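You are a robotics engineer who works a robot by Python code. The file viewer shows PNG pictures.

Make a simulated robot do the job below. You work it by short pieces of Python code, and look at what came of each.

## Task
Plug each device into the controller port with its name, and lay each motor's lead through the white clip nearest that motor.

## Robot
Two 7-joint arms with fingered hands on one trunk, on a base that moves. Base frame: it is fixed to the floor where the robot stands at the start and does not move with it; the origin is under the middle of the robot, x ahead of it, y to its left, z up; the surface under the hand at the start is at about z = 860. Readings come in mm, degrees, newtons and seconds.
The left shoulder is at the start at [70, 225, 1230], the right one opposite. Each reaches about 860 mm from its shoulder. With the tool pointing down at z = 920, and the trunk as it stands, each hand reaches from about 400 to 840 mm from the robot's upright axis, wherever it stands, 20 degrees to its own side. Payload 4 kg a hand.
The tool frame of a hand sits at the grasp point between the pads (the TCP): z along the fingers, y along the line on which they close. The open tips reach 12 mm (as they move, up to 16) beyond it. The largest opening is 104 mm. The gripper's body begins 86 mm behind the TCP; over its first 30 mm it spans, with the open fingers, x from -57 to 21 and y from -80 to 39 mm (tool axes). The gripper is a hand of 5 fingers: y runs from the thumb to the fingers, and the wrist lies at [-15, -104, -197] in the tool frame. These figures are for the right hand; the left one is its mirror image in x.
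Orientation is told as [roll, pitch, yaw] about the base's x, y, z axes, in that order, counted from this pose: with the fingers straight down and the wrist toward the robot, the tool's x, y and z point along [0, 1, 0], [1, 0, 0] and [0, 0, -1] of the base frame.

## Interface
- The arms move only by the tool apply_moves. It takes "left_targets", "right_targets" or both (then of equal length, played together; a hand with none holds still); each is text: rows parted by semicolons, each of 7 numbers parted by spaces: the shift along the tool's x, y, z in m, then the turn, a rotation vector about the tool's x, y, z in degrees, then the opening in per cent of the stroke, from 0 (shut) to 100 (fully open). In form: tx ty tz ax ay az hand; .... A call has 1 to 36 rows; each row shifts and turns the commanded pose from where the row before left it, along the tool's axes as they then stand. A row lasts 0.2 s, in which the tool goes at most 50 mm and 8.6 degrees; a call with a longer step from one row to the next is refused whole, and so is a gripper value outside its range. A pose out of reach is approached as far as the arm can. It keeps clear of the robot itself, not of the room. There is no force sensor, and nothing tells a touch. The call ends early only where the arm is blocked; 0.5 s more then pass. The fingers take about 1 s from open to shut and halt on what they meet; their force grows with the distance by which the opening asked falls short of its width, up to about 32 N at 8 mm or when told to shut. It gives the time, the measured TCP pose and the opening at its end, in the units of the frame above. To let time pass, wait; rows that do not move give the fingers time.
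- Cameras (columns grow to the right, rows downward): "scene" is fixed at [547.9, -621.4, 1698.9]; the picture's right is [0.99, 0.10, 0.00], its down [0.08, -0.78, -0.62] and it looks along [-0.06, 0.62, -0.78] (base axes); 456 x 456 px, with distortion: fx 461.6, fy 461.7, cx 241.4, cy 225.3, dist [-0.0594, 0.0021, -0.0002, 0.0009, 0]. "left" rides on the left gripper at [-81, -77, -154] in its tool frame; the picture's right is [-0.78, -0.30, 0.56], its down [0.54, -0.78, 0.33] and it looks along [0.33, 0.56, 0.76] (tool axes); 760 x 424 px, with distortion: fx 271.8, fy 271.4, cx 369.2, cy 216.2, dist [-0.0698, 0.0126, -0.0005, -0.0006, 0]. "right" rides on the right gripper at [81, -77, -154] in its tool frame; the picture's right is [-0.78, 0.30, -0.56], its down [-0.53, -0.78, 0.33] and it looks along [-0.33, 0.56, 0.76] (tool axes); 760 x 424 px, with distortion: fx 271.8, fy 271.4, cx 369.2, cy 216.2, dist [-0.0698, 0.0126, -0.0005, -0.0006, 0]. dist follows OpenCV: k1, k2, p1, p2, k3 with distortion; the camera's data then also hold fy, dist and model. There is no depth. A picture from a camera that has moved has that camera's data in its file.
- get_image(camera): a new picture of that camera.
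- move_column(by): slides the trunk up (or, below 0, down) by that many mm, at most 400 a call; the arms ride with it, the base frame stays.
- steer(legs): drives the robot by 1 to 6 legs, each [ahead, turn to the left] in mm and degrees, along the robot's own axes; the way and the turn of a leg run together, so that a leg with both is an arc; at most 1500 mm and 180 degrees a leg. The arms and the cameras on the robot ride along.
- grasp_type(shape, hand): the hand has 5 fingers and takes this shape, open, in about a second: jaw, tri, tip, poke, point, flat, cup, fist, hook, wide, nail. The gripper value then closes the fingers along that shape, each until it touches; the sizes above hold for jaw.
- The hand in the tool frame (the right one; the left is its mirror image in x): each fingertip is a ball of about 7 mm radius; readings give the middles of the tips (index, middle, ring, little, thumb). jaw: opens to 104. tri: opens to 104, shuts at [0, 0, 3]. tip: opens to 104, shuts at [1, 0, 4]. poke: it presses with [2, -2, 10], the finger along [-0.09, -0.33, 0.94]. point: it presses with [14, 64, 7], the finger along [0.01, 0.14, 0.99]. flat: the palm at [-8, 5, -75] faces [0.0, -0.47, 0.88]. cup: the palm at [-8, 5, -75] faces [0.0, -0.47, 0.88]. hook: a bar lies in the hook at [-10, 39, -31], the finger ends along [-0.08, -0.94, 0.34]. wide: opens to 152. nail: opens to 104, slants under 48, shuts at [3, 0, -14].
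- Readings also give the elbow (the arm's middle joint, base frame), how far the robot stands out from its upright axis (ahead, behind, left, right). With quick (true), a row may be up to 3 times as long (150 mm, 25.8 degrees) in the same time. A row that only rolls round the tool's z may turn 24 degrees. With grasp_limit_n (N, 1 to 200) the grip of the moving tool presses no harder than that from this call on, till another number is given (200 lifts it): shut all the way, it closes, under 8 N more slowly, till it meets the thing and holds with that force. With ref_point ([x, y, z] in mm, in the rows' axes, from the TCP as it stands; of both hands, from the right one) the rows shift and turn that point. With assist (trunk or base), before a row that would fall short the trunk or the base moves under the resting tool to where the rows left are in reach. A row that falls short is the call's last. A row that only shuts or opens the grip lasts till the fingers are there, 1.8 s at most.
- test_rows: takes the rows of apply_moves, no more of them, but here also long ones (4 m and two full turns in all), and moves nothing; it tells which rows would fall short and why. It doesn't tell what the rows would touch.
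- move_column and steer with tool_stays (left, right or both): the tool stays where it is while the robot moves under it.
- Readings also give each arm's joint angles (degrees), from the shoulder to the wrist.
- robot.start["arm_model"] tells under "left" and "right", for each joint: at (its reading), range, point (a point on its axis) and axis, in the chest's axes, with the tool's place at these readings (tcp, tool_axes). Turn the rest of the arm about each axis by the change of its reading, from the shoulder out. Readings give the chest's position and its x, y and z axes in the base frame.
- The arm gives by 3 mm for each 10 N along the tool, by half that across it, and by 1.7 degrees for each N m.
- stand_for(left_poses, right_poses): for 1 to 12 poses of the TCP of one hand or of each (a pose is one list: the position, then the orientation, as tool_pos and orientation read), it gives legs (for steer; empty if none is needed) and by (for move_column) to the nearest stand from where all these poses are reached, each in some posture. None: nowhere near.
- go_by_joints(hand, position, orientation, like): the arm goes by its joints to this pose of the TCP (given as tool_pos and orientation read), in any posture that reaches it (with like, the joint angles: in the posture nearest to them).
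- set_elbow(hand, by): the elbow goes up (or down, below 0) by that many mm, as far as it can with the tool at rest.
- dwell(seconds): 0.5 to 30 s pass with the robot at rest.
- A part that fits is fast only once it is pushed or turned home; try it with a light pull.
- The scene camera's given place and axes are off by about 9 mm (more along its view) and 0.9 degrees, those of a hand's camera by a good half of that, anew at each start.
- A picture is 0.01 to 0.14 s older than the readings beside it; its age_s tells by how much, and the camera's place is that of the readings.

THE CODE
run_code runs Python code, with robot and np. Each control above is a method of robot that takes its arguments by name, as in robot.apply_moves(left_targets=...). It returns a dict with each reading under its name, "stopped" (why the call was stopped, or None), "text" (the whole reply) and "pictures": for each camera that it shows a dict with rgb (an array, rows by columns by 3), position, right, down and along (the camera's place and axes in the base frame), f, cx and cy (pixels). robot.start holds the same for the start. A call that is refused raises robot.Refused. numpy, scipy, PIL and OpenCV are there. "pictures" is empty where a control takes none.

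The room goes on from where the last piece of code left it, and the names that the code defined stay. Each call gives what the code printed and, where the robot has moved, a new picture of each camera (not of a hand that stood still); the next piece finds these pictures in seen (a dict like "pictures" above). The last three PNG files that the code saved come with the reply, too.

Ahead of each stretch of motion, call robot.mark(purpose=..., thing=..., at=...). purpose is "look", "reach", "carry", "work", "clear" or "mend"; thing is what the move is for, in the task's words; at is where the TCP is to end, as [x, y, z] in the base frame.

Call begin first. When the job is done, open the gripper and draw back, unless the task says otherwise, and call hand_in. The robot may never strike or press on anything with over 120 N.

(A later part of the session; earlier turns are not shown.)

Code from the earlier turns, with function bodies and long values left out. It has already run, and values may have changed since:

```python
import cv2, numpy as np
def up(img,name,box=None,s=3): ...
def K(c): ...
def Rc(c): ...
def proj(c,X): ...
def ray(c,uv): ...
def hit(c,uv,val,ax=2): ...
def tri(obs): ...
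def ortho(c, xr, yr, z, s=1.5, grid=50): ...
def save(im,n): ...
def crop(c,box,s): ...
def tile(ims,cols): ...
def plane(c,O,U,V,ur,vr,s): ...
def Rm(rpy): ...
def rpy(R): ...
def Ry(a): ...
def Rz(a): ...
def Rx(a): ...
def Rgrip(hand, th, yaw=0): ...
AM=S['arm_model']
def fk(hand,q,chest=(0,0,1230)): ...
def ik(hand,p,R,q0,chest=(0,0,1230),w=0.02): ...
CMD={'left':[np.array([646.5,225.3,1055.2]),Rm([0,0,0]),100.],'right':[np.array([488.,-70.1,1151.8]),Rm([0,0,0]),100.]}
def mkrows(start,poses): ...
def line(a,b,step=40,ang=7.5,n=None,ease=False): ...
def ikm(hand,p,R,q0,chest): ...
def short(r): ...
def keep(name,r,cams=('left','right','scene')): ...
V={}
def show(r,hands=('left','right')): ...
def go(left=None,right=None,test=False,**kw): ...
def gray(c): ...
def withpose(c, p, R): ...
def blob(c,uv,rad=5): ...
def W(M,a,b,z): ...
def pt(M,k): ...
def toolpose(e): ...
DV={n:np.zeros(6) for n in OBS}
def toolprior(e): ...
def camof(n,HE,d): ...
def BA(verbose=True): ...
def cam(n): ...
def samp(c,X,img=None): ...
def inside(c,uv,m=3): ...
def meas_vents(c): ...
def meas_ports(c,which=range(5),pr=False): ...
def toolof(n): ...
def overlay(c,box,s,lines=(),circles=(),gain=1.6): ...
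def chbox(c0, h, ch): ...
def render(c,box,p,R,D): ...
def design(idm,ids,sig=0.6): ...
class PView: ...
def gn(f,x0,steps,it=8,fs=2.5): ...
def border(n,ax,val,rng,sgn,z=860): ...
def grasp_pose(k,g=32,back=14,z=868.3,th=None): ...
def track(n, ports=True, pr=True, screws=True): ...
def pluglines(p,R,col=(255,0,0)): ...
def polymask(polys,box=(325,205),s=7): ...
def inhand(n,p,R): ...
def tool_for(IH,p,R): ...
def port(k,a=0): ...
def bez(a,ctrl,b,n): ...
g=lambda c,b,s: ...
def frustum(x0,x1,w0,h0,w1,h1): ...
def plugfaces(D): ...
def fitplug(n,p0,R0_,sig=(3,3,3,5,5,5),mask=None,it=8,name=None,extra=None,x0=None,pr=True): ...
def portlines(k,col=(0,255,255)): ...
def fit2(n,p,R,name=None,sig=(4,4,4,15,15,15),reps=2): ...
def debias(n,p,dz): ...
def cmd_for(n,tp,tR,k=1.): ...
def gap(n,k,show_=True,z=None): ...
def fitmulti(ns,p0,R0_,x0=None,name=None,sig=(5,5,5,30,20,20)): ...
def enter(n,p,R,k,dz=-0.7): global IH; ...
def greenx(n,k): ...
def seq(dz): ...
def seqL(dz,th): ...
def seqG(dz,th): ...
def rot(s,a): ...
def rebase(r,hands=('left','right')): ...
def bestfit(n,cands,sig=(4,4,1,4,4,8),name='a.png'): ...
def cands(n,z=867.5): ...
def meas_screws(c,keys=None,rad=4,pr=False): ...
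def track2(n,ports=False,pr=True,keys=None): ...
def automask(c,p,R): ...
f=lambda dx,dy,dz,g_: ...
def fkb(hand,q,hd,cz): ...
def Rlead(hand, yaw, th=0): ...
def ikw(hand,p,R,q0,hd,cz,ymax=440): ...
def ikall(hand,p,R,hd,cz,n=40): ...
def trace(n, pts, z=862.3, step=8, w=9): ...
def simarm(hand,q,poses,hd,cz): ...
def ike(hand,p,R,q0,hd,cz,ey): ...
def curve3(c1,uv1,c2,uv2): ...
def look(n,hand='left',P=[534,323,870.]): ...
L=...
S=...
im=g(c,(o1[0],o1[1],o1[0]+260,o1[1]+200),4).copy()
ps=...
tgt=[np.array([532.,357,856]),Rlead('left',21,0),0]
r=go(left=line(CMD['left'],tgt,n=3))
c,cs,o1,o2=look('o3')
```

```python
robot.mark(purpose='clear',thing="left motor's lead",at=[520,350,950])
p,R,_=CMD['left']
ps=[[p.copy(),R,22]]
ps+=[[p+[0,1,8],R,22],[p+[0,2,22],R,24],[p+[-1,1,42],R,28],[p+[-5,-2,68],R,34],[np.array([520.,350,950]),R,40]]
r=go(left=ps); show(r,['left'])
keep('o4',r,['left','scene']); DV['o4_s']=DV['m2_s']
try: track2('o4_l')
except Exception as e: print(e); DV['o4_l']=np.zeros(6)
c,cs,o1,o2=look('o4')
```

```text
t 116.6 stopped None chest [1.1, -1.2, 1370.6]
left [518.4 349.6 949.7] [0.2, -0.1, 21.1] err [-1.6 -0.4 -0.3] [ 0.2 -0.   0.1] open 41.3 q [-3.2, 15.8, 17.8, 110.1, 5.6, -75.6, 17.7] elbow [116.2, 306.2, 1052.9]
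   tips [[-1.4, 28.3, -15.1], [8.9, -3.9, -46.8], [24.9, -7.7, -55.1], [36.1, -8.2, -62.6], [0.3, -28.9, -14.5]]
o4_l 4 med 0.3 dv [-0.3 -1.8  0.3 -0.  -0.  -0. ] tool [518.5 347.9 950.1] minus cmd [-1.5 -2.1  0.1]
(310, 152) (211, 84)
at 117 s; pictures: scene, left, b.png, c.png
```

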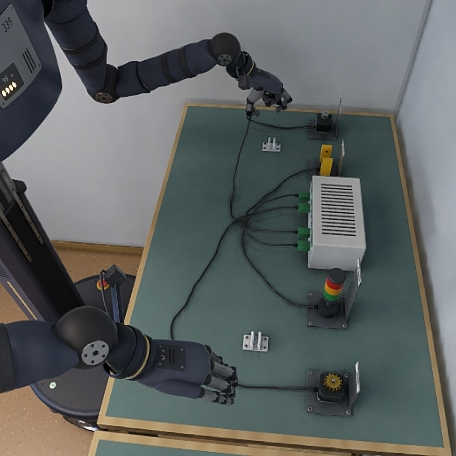

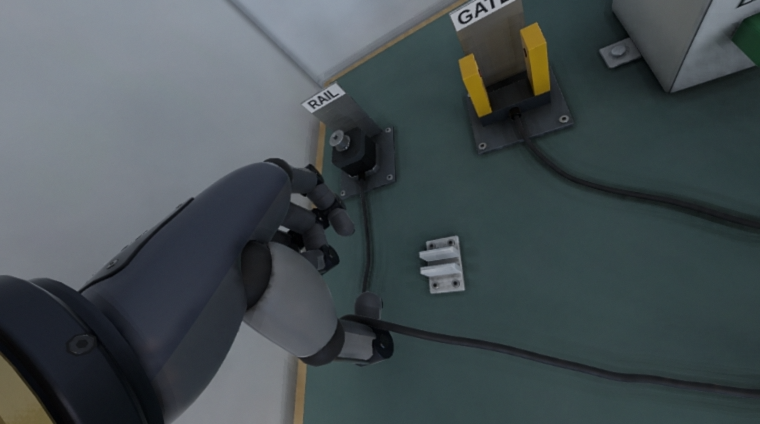

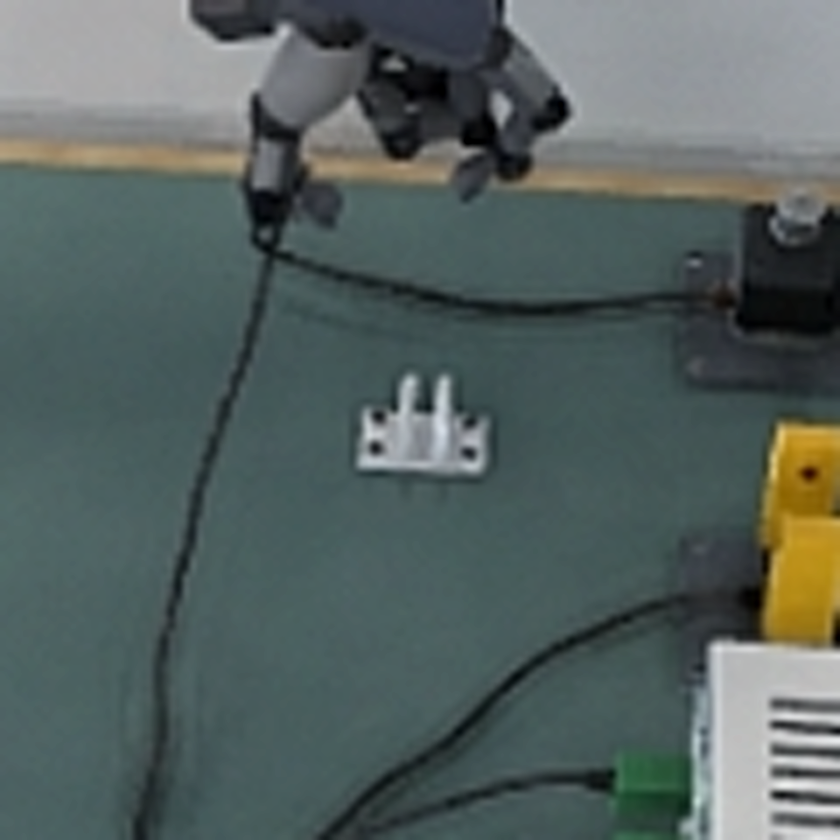

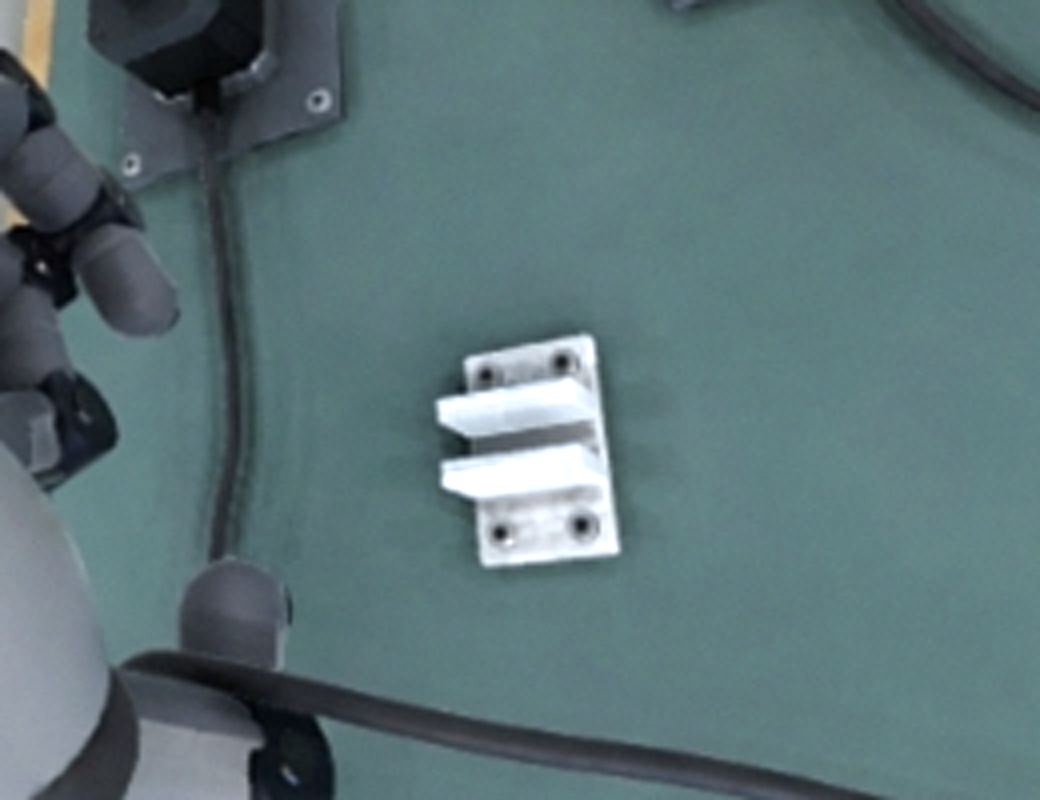

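```python
Lf=np.array([(345,318),(370,322),(400,329),(450,339),(500,348),(550,361),(600,373),(650,380),(700,386),(750,393)],float)
S=np.array([(290,190),(280,225),(268,265),(255,320),(230,400),(200,490),(175,590),(162,670),(160,740),(145,830)])/7+o2-0.43
A=curve3(c,Lf,cs,S); print(A)
Lm=np.array([(210,130),(215,200),(228,300),(237,400),(235,480),(222,555)])/4+o1-.375
Sm=np.array([(720,297),(660,298),(600,305),(500,308),(420,297),(340,275),(275,255),(258,240)])/7+o2-.43
B=curve3(c,Lm,cs,Sm); print(B)
p,R=toolof('o4_l'); print((A[:3,:3]-p)@R)
print([k for k in V if k[0] in 'mn'])
ims=[]
for n in ['m2_s','n5_s','o3_s','o4_s']:
    ims.append(np.clip(ortho(cam(n),(300,700),(-50,520),862,1.3,50)*1.4,0,255).astype(np.uint8))
save(tile(ims,2),'a.png')
```

```text
[[482.3 357.4 953.7  -8.2]
 [481.6 324.  977.7  -1.7]
 [479.1 308.3 976.7  -0. ]
 [474.7 289.4 964.3  -0. ]
 [470.3 270.9 950.1  -0. ]
 [463.6 252.4 931.3   0. ]
 [457.3 232.6 916.2   0. ]
 [453.8 212.9 906.4   0. ]
 [452.1 195.9 903.7   0. ]
 [452.1 184.2 909.9   0.6]]
[[637.6 406.7 872.2  -0.1]
 [616.4 407.1 868.6   0.1]
 [586.1 404.3 865.7  -0. ]
 [557.2 401.4 865.6   0.1]
 [534.8 398.8 870.   -0.1]
 [516.3 401.4 871.7   0. ]]
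[[ 21.9 -30.4  -3.6]
 [ -8.9 -43.  -27.7]
 [-22.6 -50.9 -26.7]]
['m1_l', 'm1_r', 'm1_s', 'm2_l', 'm2_r', 'm2_s', 'n1_l', 'n2_l', 'n3_l', 'n4_l', 'n5_l', 'n5_s']
at 117 s; pictures: a.png
```

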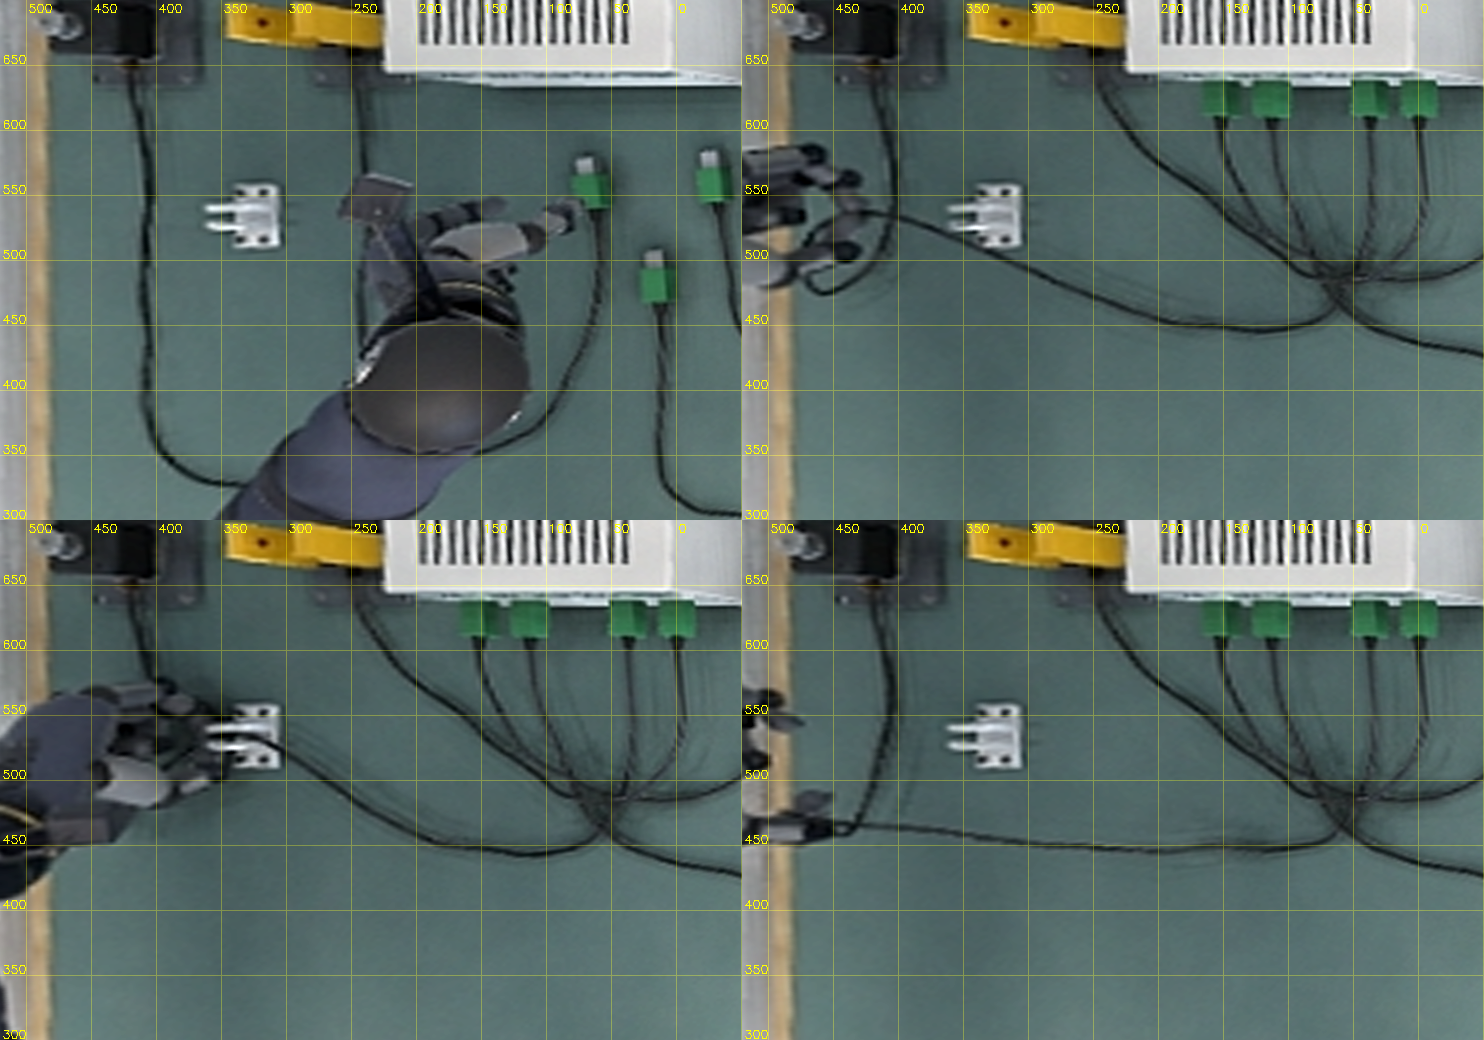

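```python
for n in ['n1_l','n2_l','n3_l','n4_l','n5_l','o4_l']:
    e=V[n]; print(n,e['cmd'][0],np.round(rpy(e['cmd'][1]),1),e['cmd'][2],e['r']['left_joint angles'],e['r']['left_elbow'],e['r']['chest position'],e['r']['time'])
    print('   wrist',fkb('left',np.array(e['r']['left_joint angles']),-8.8,1371)[2][5])
print([j['range'] for j in robot.start['arm_model']['left']['joints']] if 'joints' in robot.start['arm_model']['left'] else robot.start['arm_model']['left'].keys())
save(tile([np.clip(V[n]['c']['rgb']*1.6,0,255).astype(np.uint8) for n in ['n2_l','n3_l','n4_l','o4_l']],2),'a.png')
```

```text
n1_l [368.  365.1 886. ] [  0.    0.  -39.1] 16.0 [-28.4, 22.3, 32.1, 106.3, 62.8, -68.7, -57.4] [-2.0, 362.6, 1095.0] [1.4, -0.3, 1370.6] 104.4
   wrist [ 297.5  443.  1084.8]
n2_l [367.  366.1 853.5] [  0.    0.  -39.1] 13 [-27.3, 21.2, 30.0, 100.9, 62.7, -65.2, -61.8] [-0.4, 358.7, 1091.0] [1.1, -0.2, 1370.7] 106.0
   wrist [ 296.4  443.1 1052.4]
n3_l [367.  366.1 851.3] [  0.    0.  -39.1] 0 [-27.1, 21.2, 29.9, 100.8, 62.8, -65.0, -61.9] [1.2, 357.4, 1090.6] [0.7, -1.1, 1370.5] 106.8
   wrist [ 297.4  442.6 1052.2]
n4_l [367.  366.1 875.3] [  0.    0.  -39.1] 0 [-28.7, 22.0, 31.3, 104.8, 63.0, -67.1, -58.9] [-4.0, 364.4, 1097.2] [-0.7, -0.6, 1369.3] 108.0
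   wrist [ 294.5  442.8 1073.6]
n5_l [538. 357. 917.] [0. 0. 6.] 0.0 [0.7, 12.3, 24.9, 100.0, 16.3, -68.9, -7.8] [138.5, 285.7, 1050.4] [1.4, -1.3, 1370.3] 110.7
   wrist [ 431.5  361.4 1115.2]
o4_l [520. 350. 950.] [ 0.  0. 21.] 40 [-3.2, 15.8, 17.8, 110.1, 5.6, -75.6, 17.7] [116.2, 306.2, 1052.9] [1.1, -1.2, 1370.6] 116.6
   wrist [ 415.1  324.7 1147.9]
dict_keys(['at', 'range', 'point', 'axis', 'slides', 'tcp', 'tool_axes'])
at 117 s; pictures: a.png
```

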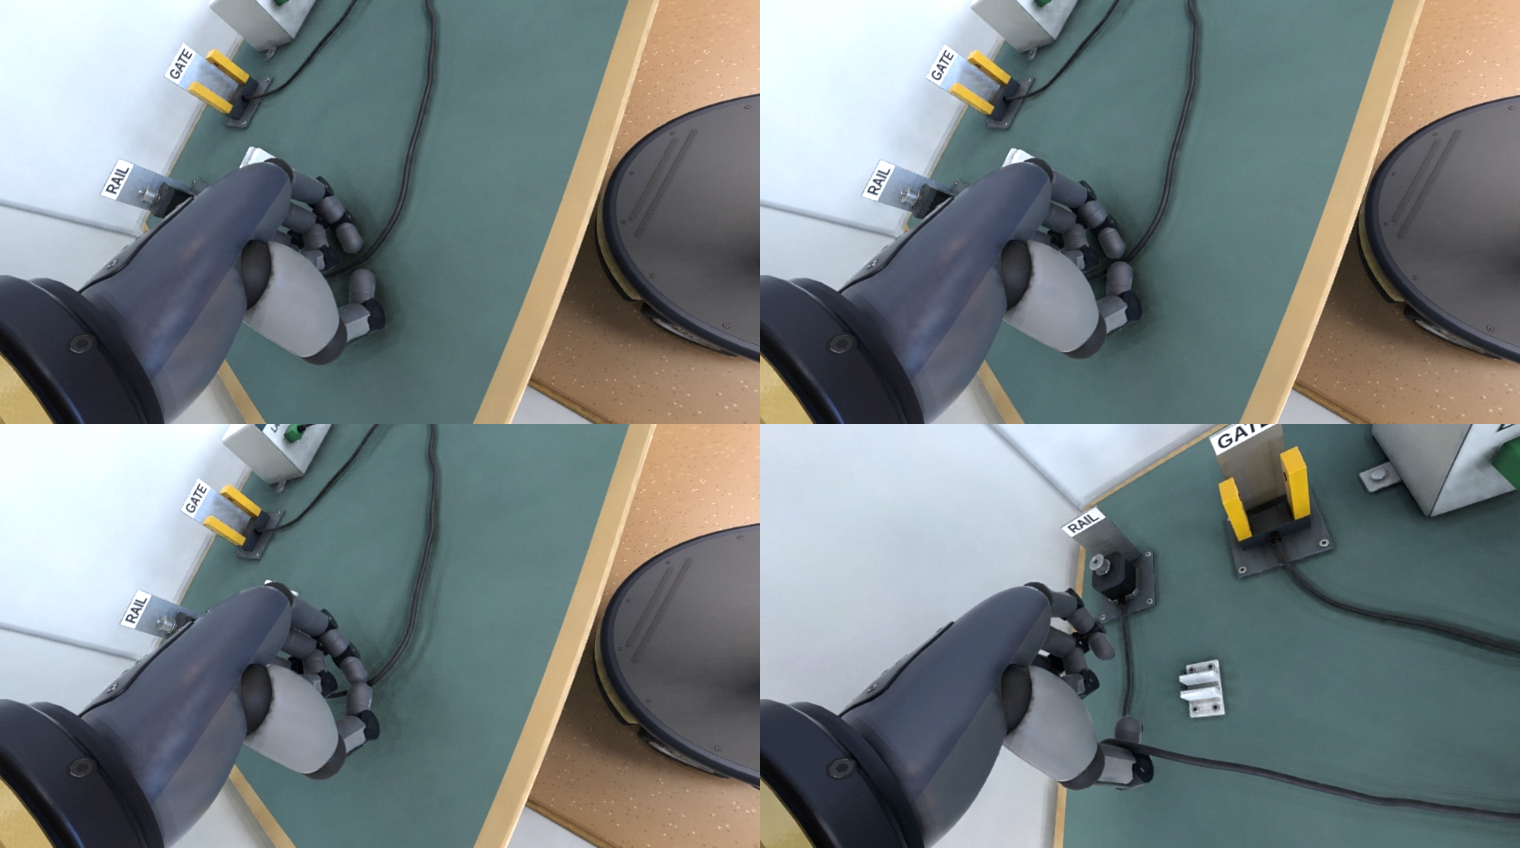

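```python
import time
import scipy.sparse as sp, scipy.sparse.linalg as spl
DS=10.
def resamp(P_,L=None,ds=DS):
    from scipy.interpolate import CubicSpline
    P_=np.array(P_,float); s=np.r_[0,np.cumsum(np.linalg.norm(np.diff(P_,axis=0),axis=1))]
    C=CubicSpline(s,P_)(np.linspace(0,s[-1],2000)); s=np.r_[0,np.cumsum(np.linalg.norm(np.diff(C,axis=0),axis=1))]
    t=np.arange(0,s[-1],ds); return np.stack([np.interp(t,s,C[:,k]) for k in range(3)],1)
def rod_step(X,pins,B=36500.,mu=0.8,z0=862.3,it=60,walls=None):
    # unit weight per mm. pins: list of (index, xyz, stiffness)
    n=len(X); X0=X.copy(); X=X.copy()
    D1=np.diff(np.eye(n),axis=0); D2=np.diff(np.eye(n),2,axis=0)
    K=B/DS**3*D2.T@D2; ks=2000.
    Nf=np.where(X0[:,2]<z0+0.3,DS,0.)
    for k in range(it):
        d=D1@X; l=np.linalg.norm(d,axis=1); t=d/l[:,None]
        G=K@X+D1.T@(ks*(l-DS)[:,None]*t); G[:,2]+=DS
        H=np.kron(K,np.eye(3))
        T=np.clip(ks*(l-DS)/l,0,None)
        for i in range(n-1):
            h=ks*np.outer(t[i],t[i])+T[i]*np.eye(3); a=slice(3*i,3*i+3); b=slice(3*i+3,3*i+6)
            H[a,a]+=h;H[b,b]+=h;H[a,b]-=h;H[b,a]-=h
        dg=np.full((n,3),0.6)
        pen=np.clip(z0-X[:,2],0,None); kc=100.
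        G[:,2]-=kc*pen; dg[:,2]+=kc*(pen>0)
        Nf=0.7*Nf+0.3*np.minimum(kc*pen,60)
        u=X[:,:2]-X0[:,:2]; un=np.sqrt((u**2).sum(1)+0.02**2); w=mu*Nf/un
        G[:,:2]+=w[:,None]*u; dg[:,:2]+=w[:,None]
        for i,p,kk in pins: G[i]+=kk*(X[i]-p); dg[i]+=kk
        dx=-np.linalg.solve(H+np.diag(dg.ravel()),G.ravel()).reshape(n,3)
        m=np.abs(dx).max(); X+=dx*min(1,2/m)
        if m<0.01 and k>5: break
    return X
Xi=resamp([(655,408,873),(637,407,872),(586,404,863),(540,399,863),(495,403,878),(468,410,910),(474,385,955),(481,335,977),(479,308,974),(470,271,948),(457,232,914),(450,185,880),(447,135,863),(450,95,862.3),(470,58,862.3),(510,22,866),(560,4,895),(600,4,904.6)])
print(len(Xi), np.argmin(np.linalg.norm(Xi-[481,326,977],axis=1)))
def ends(X): return [(0,X[0].copy(),1e4),(1,X[1].copy(),1e4),(len(X)-1,X[-1].copy(),1e4),(len(X)-2,X[-2].copy(),1e4)]
E=ends(Xi); ih=int(np.argmin(np.linalg.norm(Xi-[481,326,977],axis=1)))
t0=time.time(); X=Xi.copy()
for k in range(6): X=rod_step(X,E+[(ih,np.array([481,326,977.]),1e3)])
print(time.time()-t0); X_now=X.copy()
def draw(Xs,xr=(300,700),yr=(-50,520),s=1.3,bg='o4_s'):
    im=np.clip(ortho(cam(bg),xr,yr,862,s,50)*1.2,0,255).astype(np.uint8).copy()
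    cols=[(255,0,0),(0,255,255),(255,0,255),(0,255,0),(255,160,0),(255,255,255)]
    for j,X in enumerate(Xs):
        u=np.c_[(yr[1]-X[:,1])*s,(xr[1]-X[:,0])*s].astype(np.int32); cv2.polylines(im,[u],False,cols[j%6],1,cv2.LINE_AA)
        for i in range(len(X)):
            if X[i,2]>866: cv2.circle(im,tuple(map(int,u[i])),2,cols[j%6],-1)
            if i%5==0: cv2.putText(im,str(i),tuple(map(int,u[i])),0,0.35,cols[j%6],1)
    return im
im=draw([Xi,X])
cs=cam('o4_s'); im2=crop(cs,(211,84,331,234),4).copy(); u=((proj(cs,X)-[211,84]+.375)*4).astype(np.int32)
for a in u: cv2.circle(im2,tuple(map(int,a)),1,(255,255,0),-1)
save(im,'a.png'); save(im2,'b.png')
```

```text
80 33
0.4085195064544678
at 117 s; pictures: a.png, b.png
```

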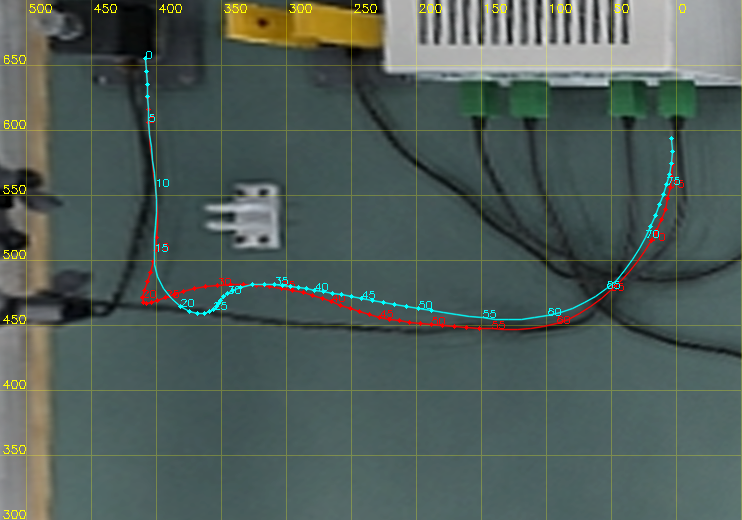

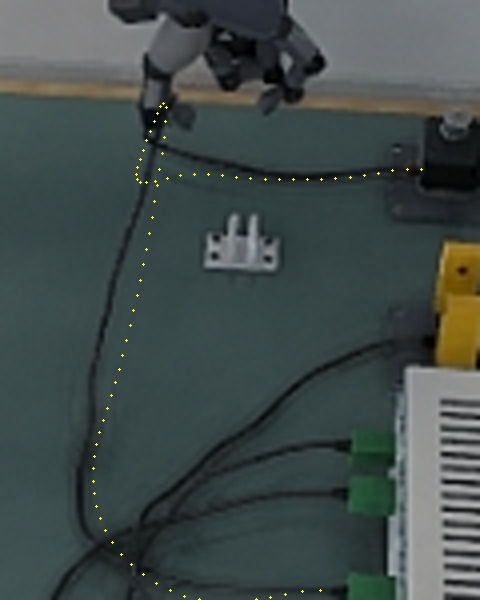

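```python
def path(P_,step=6):
    P_=np.array(P_,float); s=np.r_[0,np.cumsum(np.linalg.norm(np.diff(P_[:,:3],axis=0),axis=1))]
    t=np.linspace(0,s[-1],int(s[-1]/step)+2)[1:]; return np.stack([np.interp(t,s,P_[:,k]) for k in range(P_.shape[1])],1)
def laydown(X,P_,ih=32,**kw):
    for p in path([X[ih]]+P_): X=rod_step(X,E+[(ih,p,1e3)],it=30,**kw)
    for k in range(5): X=rod_step(X,E,it=40,**kw)
    return X
res=[]
for P_ in ([[430,310,945],[395,280,905],[400,255,880]],[[440,300,950],[420,260,910],[425,245,880]],[[420,320,940],[385,300,900],[385,285,880]],[[430,310,950],[390,270,920],[440,235,885]]):
    X=laydown(Xi.copy(),P_); res.append(X)
    T=np.gradient(X,axis=0); hd=np.degrees(np.arctan2(T[:,1],T[:,0]))%360
    print([(i,X[i,:2].round(0).tolist(),round(hd[i])) for i in (14,16,18,20,22,24)], X[:60,2].max().round(0))
save(draw(res),'a.png')
```

```text
[(14, [518.0, 387.0], 207), (16, [501.0, 377.0], 215), (18, [485.0, 364.0], 222), (20, [471.0, 350.0], 229), (22, [459.0, 334.0], 234), (24, [448.0, 317.0], 238)] 873.0
[(14, [518.0, 387.0], 207), (16, [501.0, 377.0], 216), (18, [486.0, 364.0], 223), (20, [472.0, 349.0], 231), (22, [460.0, 333.0], 240), (24, [452.0, 315.0], 252)] 873.0
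[(14, [516.0, 398.0], 189), (16, [497.0, 394.0], 198), (18, [478.0, 386.0], 208), (20, [461.0, 375.0], 217), (22, [446.0, 362.0], 224), (24, [432.0, 348.0], 222)] 873.0
[(14, [521.0, 376.0], 211), (16, [504.0, 365.0], 216), (18, [488.0, 353.0], 220), (20, [473.0, 340.0], 225), (22, [461.0, 324.0], 238), (24, [453.0, 306.0], 257)] 873.0
at 117 s; pictures: a.png
```

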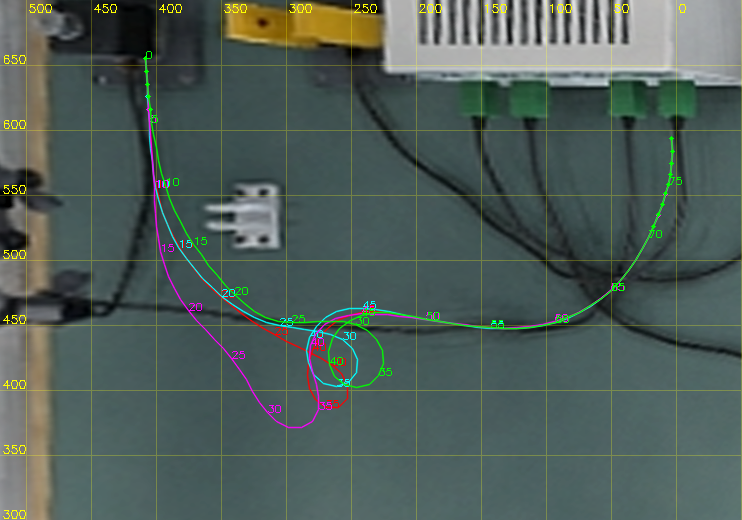

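```python
cn=cam('n2_l')
uv=np.array([(385,245),(400,215),(409,180),(418,140),(428,100),(432,70),(432,40),(428,5)],float)
pts=np.array([hit(cn,u,862.3) for u in uv]).reshape(-1,3); print(pts)
save(np.clip(ortho(cn,(280,700),(-50,520),862,1.6,50)*1.8,0,255).astype(np.uint8),'a.png')
```

```text
[[353.  347.2 862.3]
 [352.  326.7 862.3]
 [356.6 303.6 862.3]
 [363.1 275.2 862.3]
 [369.5 244.  862.3]
 [377.7 218.  862.3]
 [390.5 188.5 862.3]
 [412.4 147.1 862.3]]
at 117 s; pictures: a.png
```

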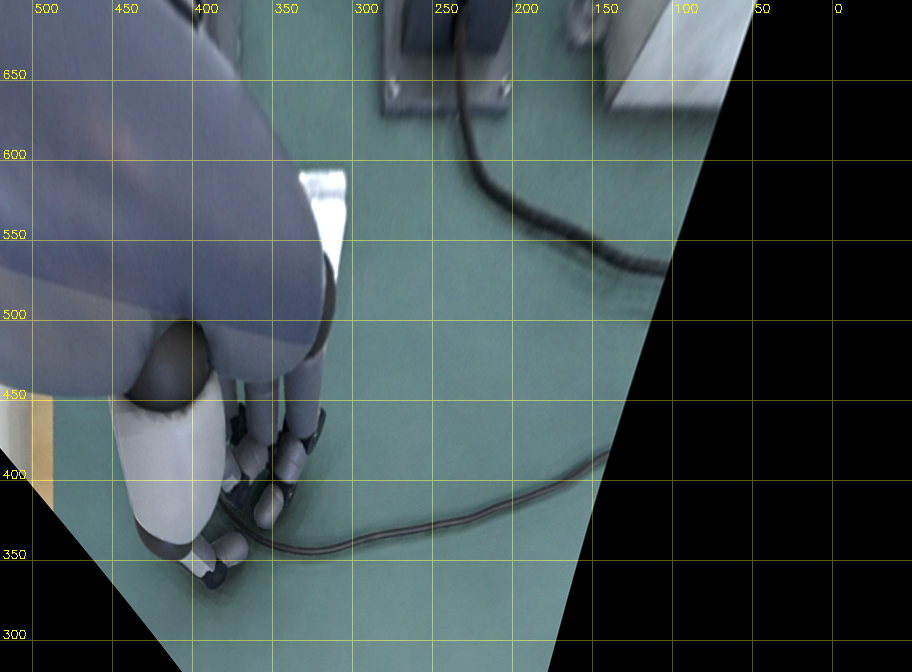

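```python
Xs0=resamp([(655,408,873),(637,407,872),(586,407,863),(520,408,862.3),(460,405,862.3),(415,397,862.3),(385,383,862.3),(367,366,862.3),(356,335,862.3),(363,290,862.3),(375,230,862.3),(395,175,862.3),(418,140,862.3),(447,90,862.3),(470,58,862.3),(510,22,866),(560,5,895),(590,4,904),(606,4,904.6)])
ip=int(np.argmin(np.linalg.norm(Xs0[:,:2]-[367,366],axis=1))); print(len(Xs0),ip)
def clamp(i,p,hd,k=1e3,kd=300):
    t=np.array([np.cos(np.radians(hd)),np.sin(np.radians(hd)),0]); p=np.array(p,float)
    return [(i,p,k),(i-1,p-DS*t,kd),(i+1,p+DS*t,kd)]
def carry(X,i,P_,E,step=5,kd=300,**kw):
    for p in path(P_,step): X=rod_step(X,E+clamp(i,p[:3],p[3],kd=kd),it=30,**kw)
    return X
obs5=np.array([[535.9,336,919.7],[531.4,322.7,917.1],[525.8,312.3,914.6],[518.1,301.4,908.6],[509.8,291.8,900.8],[499.4,276,894.7],[488,256.8,888.7]])
obs1=np.array([[537,337.1,899.8],[537.5,327.9,897.5],[537.5,320.9,891.4],[536,313.1,886.7],[532.7,305.3,882.2],[528.9,299.2,877.4],[520,286.8,869.7],[506.6,268.2,864.5],[496.1,253.4,863.4]])
def dist(X,O):
    F=resamp(X,ds=1.); return np.array([O[k]-F[np.argmin(np.linalg.norm(F-O[k],axis=1))] for k in range(len(O))])
E0=ends(Xs0); out=[]
for B_ in (40e3,100e3,250e3):
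  for mu in (0.4,0.9):
    X=carry(Xs0.copy(),ip,[[367,366,862.3,231],[367,366,885,231],[400,364,915,238],[470,360,925,258],[538,356,925,276]],E0,B=B_,mu=mu)
    X5=X.copy(); X=carry(X,ip,[[538,356,925,276],[534,355,901,297]],E0,B=B_,mu=mu)
    print(B_,mu,dist(X5,obs5)[[2,4,6]].round(0).tolist(),dist(X,obs1)[[2,4,6,8]].round(0).tolist())
    out.append(X5)
save(draw(out,bg='n5_s'),'a.png')
cs=cam('n5_s'); im2=crop(cs,(211,84,331,234),6).copy()
for X,col in zip(out,[(255,0,0),(0,255,255),(255,0,255),(0,255,0),(255,160,0),(255,255,255)]):
    u=((proj(cs,X)-[211,84]+.42)*6).astype(np.int32)
    for a in u: cv2.circle(im2,tuple(map(int,a)),1,col,-1)
save(im2,'b.png')
```

```text
81 30
40000.0 0.4 [[-5.0, -8.0, 10.0], [-8.0, -9.0, 16.0], [-3.0, -4.0, 24.0]] [[-5.0, -5.0, 5.0], [-3.0, -6.0, 10.0], [3.0, -4.0, 7.0], [7.0, -4.0, 1.0]]
40000.0 0.9 [[-2.0, -6.0, 9.0], [-6.0, -5.0, 12.0], [-6.0, -3.0, 19.0]] [[-2.0, -4.0, 5.0], [-1.0, -6.0, 7.0], [2.0, -4.0, 6.0], [4.0, -3.0, 1.0]]
100000.0 0.4 [[-6.0, -4.0, 9.0], [-10.0, -4.0, 13.0], [-7.0, -3.0, 21.0]] [[-5.0, -2.0, 3.0], [-5.0, -1.0, 5.0], [-3.0, 1.0, 4.0], [2.0, -2.0, 1.0]]
100000.0 0.9 [[-4.0, -4.0, 7.0], [-8.0, -2.0, 10.0], [-7.0, -2.0, 17.0]] [[-3.0, -1.0, 2.0], [-2.0, -1.0, 4.0], [-2.0, 0.0, 2.0], [2.0, -1.0, 1.0]]
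250000.0 0.4 [[-7.0, -1.0, 7.0], [-12.0, 1.0, 9.0], [-10.0, -0.0, 17.0]] [[-5.0, 0.0, 0.0], [-6.0, 2.0, -0.0], [-7.0, 6.0, -2.0], [-3.0, 3.0, 1.0]]
250000.0 0.9 [[-5.0, -1.0, 6.0], [-10.0, 1.0, 7.0], [-9.0, 0.0, 14.0]] [[-3.0, -0.0, 1.0], [-4.0, 2.0, 0.0], [-5.0, 4.0, -2.0], [-3.0, 2.0, 0.0]]
at 117 s; pictures: a.png, b.png
```

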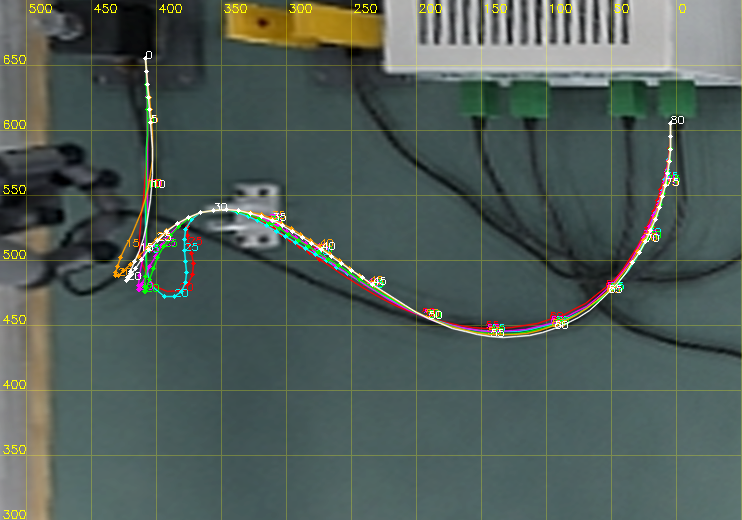

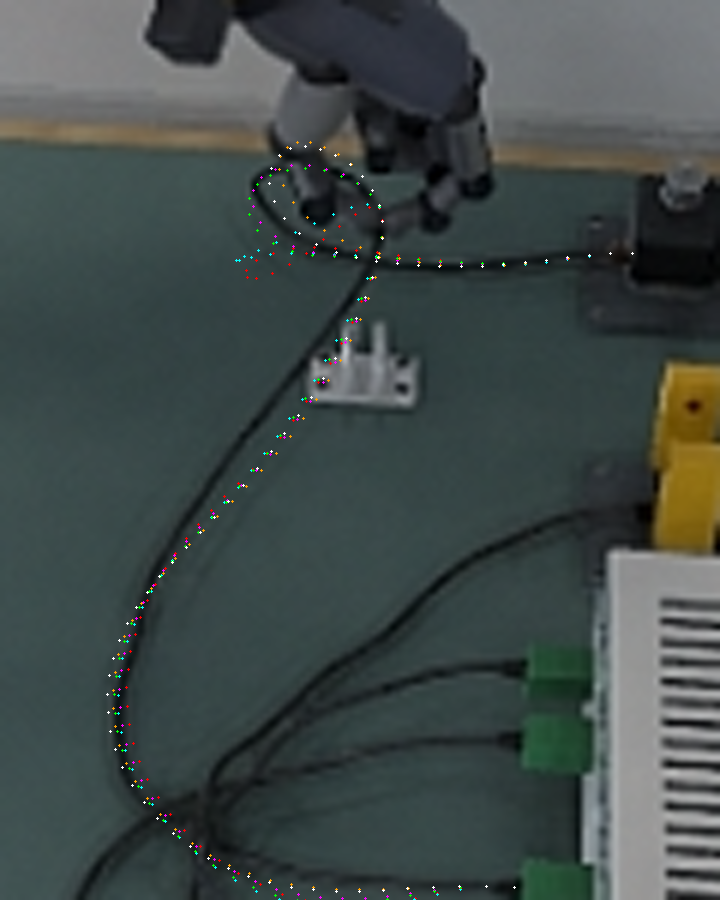

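```python
KW=dict(B=120e3,mu=0.9)
X=carry(Xs0.copy(),30,[[367,366,862.3,231],[367,366,885,231],[400,364,915,238],[470,360,925,258],[538,356,925,276],[534,355,901,297],[532,356,866,291]],E0,**KW)
for p in path([X[31],[500,345,900],[490,335,940],[481,330,977]]): X=rod_step(X,E0+[(31,p,1e3)],it=30,**KW)
Xh=X.copy(); E=E0
cs=cam('o4_s'); im2=crop(cs,(211,84,331,234),5).copy(); u=((proj(cs,Xh)-[211,84]+.4)*5).astype(np.int32)
for a in u: cv2.circle(im2,tuple(map(int,a)),1,(255,255,0),-1)
save(im2,'b.png')
res=[]
for P_ in ([[430,315,950],[395,290,910],[395,275,880]],[[420,325,945],[375,315,905],[370,305,880]],[[410,320,945],[365,290,905],[385,275,880]],[[440,310,950],[415,275,910],[420,260,880]]):
    X=laydown(Xh.copy(),P_,ih=31,**KW); res.append(X)
    T=np.gradient(X,axis=0); hd=np.degrees(np.arctan2(T[:,1],T[:,0]))%360
    print([(i,X[i,:2].round(0).tolist(),round(hd[i])) for i in (14,16,18,20,22,24)], X[8:60,2].max().round(0))
save(draw(res),'a.png')
```

```text
[(14, [518.0, 386.0], 201), (16, [499.0, 377.0], 207), (18, [482.0, 368.0], 212), (20, [465.0, 356.0], 216), (22, [449.0, 344.0], 216), (24, [433.0, 333.0], 213)] 863.0
[(14, [517.0, 390.0], 197), (16, [498.0, 383.0], 201), (18, [479.0, 376.0], 204), (20, [461.0, 367.0], 204), (22, [443.0, 359.0], 203), (24, [424.0, 351.0], 202)] 863.0
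[(14, [526.0, 360.0], 205), (16, [507.0, 352.0], 205), (18, [489.0, 343.0], 204), (20, [471.0, 336.0], 200), (22, [452.0, 330.0], 193), (24, [432.0, 327.0], 188)] 862.0
[(14, [518.0, 387.0], 205), (16, [500.0, 378.0], 212), (18, [484.0, 366.0], 220), (20, [470.0, 352.0], 226), (22, [456.0, 337.0], 227), (24, [442.0, 323.0], 222)] 863.0
at 117 s; pictures: b.png, a.png
```

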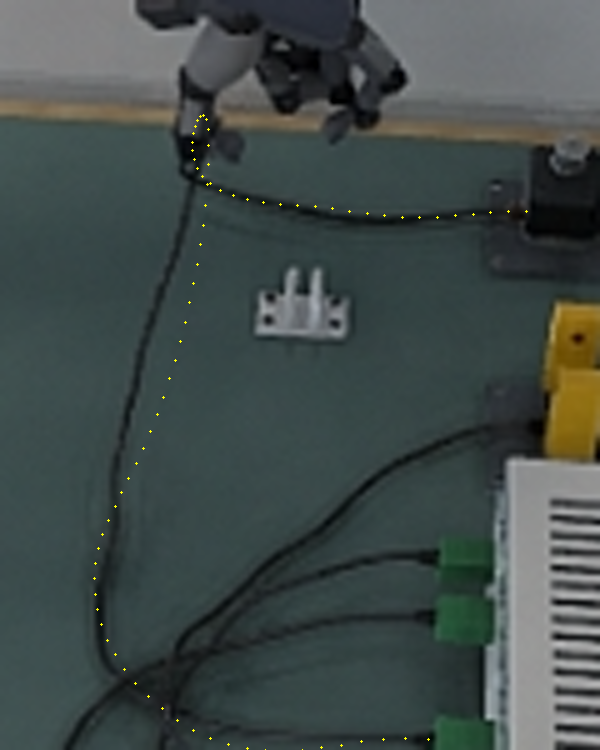

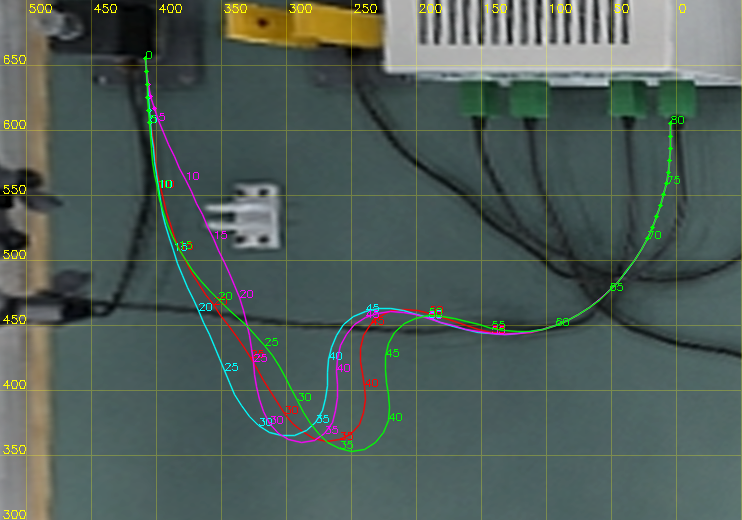

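```python
Xl=res[3].copy()
def slotinfo(X,yc=323.3):
    F=resamp(X,ds=1.); o=[]
    for y in (yc+15,yc,yc-15):
        m=(F[:,0]>480)&(F[:,0]<580); m[400:]=False; G_=F[m]; k=np.argmin(abs(G_[:,1]-y)); o.append(G_[k].round(1).tolist())
    return o
outs=[]
for i,P_ in ((16,[[500,378,862.3,225],[500,378,885,225],[515,368,915,250],[533,356,915,285],[533,356,895,290]]),
             (15,[[509,383,862.3,225],[509,383,885,225],[520,370,915,250],[533,356,915,285],[533,356,895,290]]),
             (22,[[456,337,862.3,230],[456,337,885,230],[490,310,915,250],[534,290,915,270],[534,290,895,270]]),
             (23,[[449,330,862.3,230],[449,330,885,230],[490,310,915,250],[534,290,915,270],[534,290,895,270]])):
    X=carry(Xl.copy(),i,P_,E0,**KW); outs.append(X); print(i,slotinfo(X),X[8:60,2].max().round(0))
    X2=carry(X,i,[P_[-1],P_[-1][:2]+[868,P_[-1][3]]],E0,**KW); print('   low',slotinfo(X2),X2[8:60,2].max().round(0))
save(draw(outs),'a.png')
```

```text
16 [[534.7, 338.0, 891.7], [526.8, 323.6, 882.7], [487.3, 312.2, 864.7]] 895.0
   low [[536.1, 338.2, 867.0], [531.1, 323.3, 864.8], [497.1, 308.3, 862.1]] 868.0
15 [[534.3, 338.6, 892.0], [525.5, 323.6, 882.7], [483.9, 312.2, 864.6]] 895.0
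   low [[535.6, 338.0, 867.0], [530.1, 323.3, 864.8], [495.8, 308.5, 862.1]] 868.0
22 [[525.8, 338.4, 878.0], [528.6, 322.9, 886.7], [532.2, 308.6, 892.7]] 895.0
   low [[525.8, 337.9, 863.4], [528.6, 323.3, 865.1], [532.3, 307.9, 867.1]] 868.0
23 [[523.1, 338.0, 878.3], [527.2, 323.6, 886.3], [532.0, 308.6, 892.6]] 895.0
   low [[521.9, 337.9, 863.2], [526.5, 323.7, 864.9], [531.6, 308.7, 866.9]] 868.0
at 117 s; pictures: a.png
```

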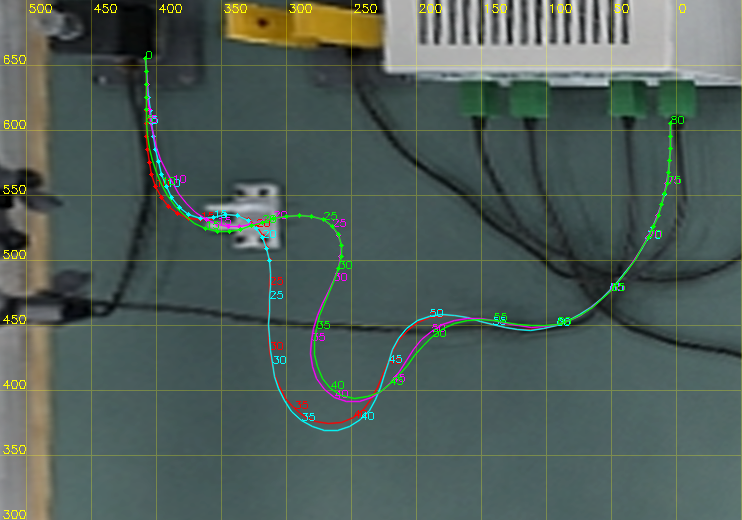

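```python
Xh33=Xh.copy()
for p in path([Xh[33],[481,326,977]],3): Xh33=rod_step(Xh33,E0+[(33,p,1e3)],it=40,**KW)
res=[]
for X_,ih_ in ((Xh,31),(Xh33,33)):
  for P_ in ([[440,305,955],[415,265,925],[415,248,900]],[[440,305,955],[420,260,925],[428,235,900]]):
    X=laydown(X_.copy(),P_,ih=ih_,**KW); res.append(X)
    T=np.gradient(X,axis=0); hd=np.degrees(np.arctan2(T[:,1],T[:,0]))%360
    print([(i,X[i,:2].round(0).tolist(),round(hd[i])) for i in (16,18,20,22,24)], X[8:60,2].max().round(0))
outs=[]
for X in res:
    T=X[23]-X[21]; h0=np.degrees(np.arctan2(T[1],T[0]))%360; p=X[22]
    X=carry(X.copy(),22,[[p[0],p[1],862.3,h0],[p[0],p[1],885,h0],[495,300,915,250],[537,288,912,265],[537,288,895,265]],E0,**KW); outs.append(X); print(slotinfo(X))
save(tile([draw(res),draw(outs)],2),'a.png')
```

```text
[(16, [506.0, 355.0], 216), (18, [490.0, 342.0], 221), (20, [476.0, 329.0], 226), (22, [462.0, 314.0], 230), (24, [450.0, 298.0], 232)] 863.0
[(16, [508.0, 350.0], 220), (18, [494.0, 337.0], 224), (20, [480.0, 322.0], 227), (22, [466.0, 307.0], 229), (24, [453.0, 292.0], 234)] 863.0
[(16, [500.0, 379.0], 214), (18, [484.0, 367.0], 221), (20, [470.0, 353.0], 228), (22, [458.0, 337.0], 232), (24, [445.0, 321.0], 231)] 863.0
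[(16, [502.0, 373.0], 217), (18, [487.0, 359.0], 225), (20, [474.0, 344.0], 233), (22, [463.0, 328.0], 238), (24, [452.0, 311.0], 237)] 863.0
[[525.1, 338.5, 876.6], [529.2, 323.5, 885.6], [535.2, 308.1, 892.5]]
[[523.7, 338.2, 876.3], [527.7, 323.3, 885.4], [534.1, 308.0, 892.3]]
[[526.6, 338.1, 876.7], [530.5, 323.0, 885.6], [535.5, 308.2, 892.3]]
[[526.7, 338.1, 876.7], [530.6, 323.0, 885.6], [535.6, 308.2, 892.3]]
at 117 s; pictures: a.png
```

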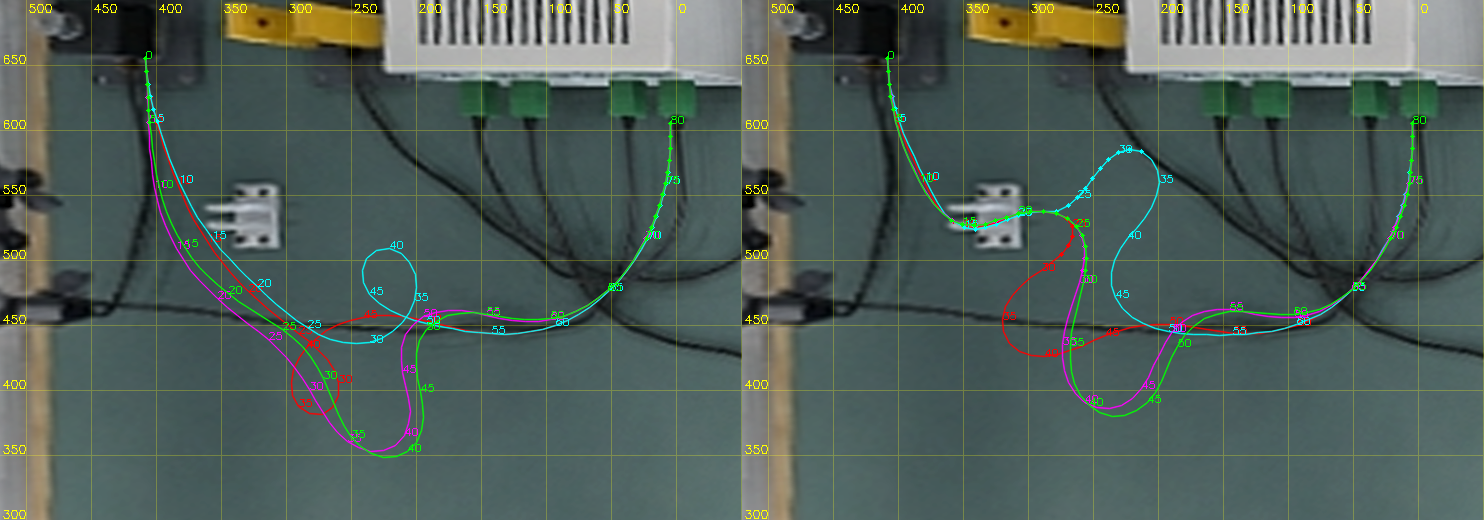

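```python
q=r['left_joint angles']
a=[np.array([452.,258,888]),Rlead('left',-22,0),40]
ps=bez(CMD['left'],[[470,320,945]],a,8)
b=[np.array([460.,335,880]),Rlead('left',-38,0),14]
c_=[np.array([537.,288,900]),Rlead('left',-8,0),0]
o=simarm('left',q,ps+line(a,b,n=4)+line(b,c_,n=5),-8.8,1371)
for x in o[3::2]: print(x[0].round(0),round(x[1],2),x[2].round(0),x[3].round(0))
print(AM['left']['range'])
print(short(go(left=ps+line(a,b,n=4)+line(b,c_,n=5),test=True)))
```

```text
[-14.  20.  15. 115.  21. -67.   3.] 0.0 [  65.  335. 1067.] [ 370.  323. 1126.]
[-17.  22.  11. 113.  28. -62.  -6.] 0.0 [  53.  351. 1075.] [ 361.  317. 1104.]
[-18.  25.   7. 111.  34. -58. -13.] 0.0 [  54.  361. 1080.] [ 361.  311. 1085.]
[-18.  32.   9. 105.  49. -55. -26.] 0.0 [  65.  399. 1101.] [ 373.  362. 1081.]
[-17.  38.  11.  97.  63. -56. -42.] 0.0 [  79.  423. 1118.] [ 387.  411. 1077.]
[-12.  32.  10.  99.  48. -57. -25.] 0.0 [  93.  394. 1095.] [ 403.  375. 1085.]
[ -6.  25.   9. 100.  32. -60. -10.] 0.0 [ 114.  355. 1074.] [ 424.  337. 1093.]
[[-66.0, 170.0], [-23.0, 147.0], [-147.0, 147.0], [2.0, 144.0], [-164.0, 164.0], [-115.0, 115.0], [-172.0, 172.0]]
every row is in reach
at 117 s; pictures: scene
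```

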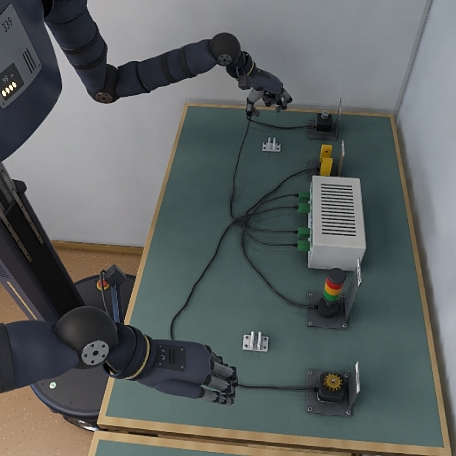

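```python
robot.mark(purpose='mend',thing="left motor's lead",at=[452,258,888])
r=go(left=ps); show(r,['left'])
def snap(n,r,hand='left'):
    keep(n,r,[hand,'scene']); DV[n+'_s']=DV['m2_s']; DV[n+'_'+hand[0]]=np.zeros(6)
    try: track2(n+'_'+hand[0])
    except Exception as e: print('no track',e); DV[n+'_'+hand[0]]=np.zeros(6)
snap('p1',r)
save(np.clip(ortho(cam('p1_s'),(300,700),(-50,520),862,1.6,50)*1.4,0,255).astype(np.uint8),'a.png')
save(np.clip(V['p1_l']['c']['rgb']*1.6,0,255).astype(np.uint8),'b.png')
```

```text
t 118.9 stopped None chest [1.3, -1.2, 1370.6]
left [451.5 259.8 888.4] [0.1, -0.1, -21.8] err [-0.5  1.8  0.4] [ 0.1 -0.1  0.2] open 41.1 q [-17.9, 25.2, 7.5, 110.9, 33.7, -57.7, -12.6] elbow [52.9, 365.4, 1081.8]
   tips [[-1.4, 28.3, -15.1], [8.9, -3.9, -46.8], [24.9, -7.7, -55.1], [36.1, -8.2, -62.6], [0.3, -28.9, -14.5]]
no features
p1_l 0 med None dv [0. 0. 0. 0. 0. 0.] tool [451.7 259.  888.3] minus cmd [-0.3  1.   0.3]
at 119 s; pictures: scene, left, a.png, b.png
```

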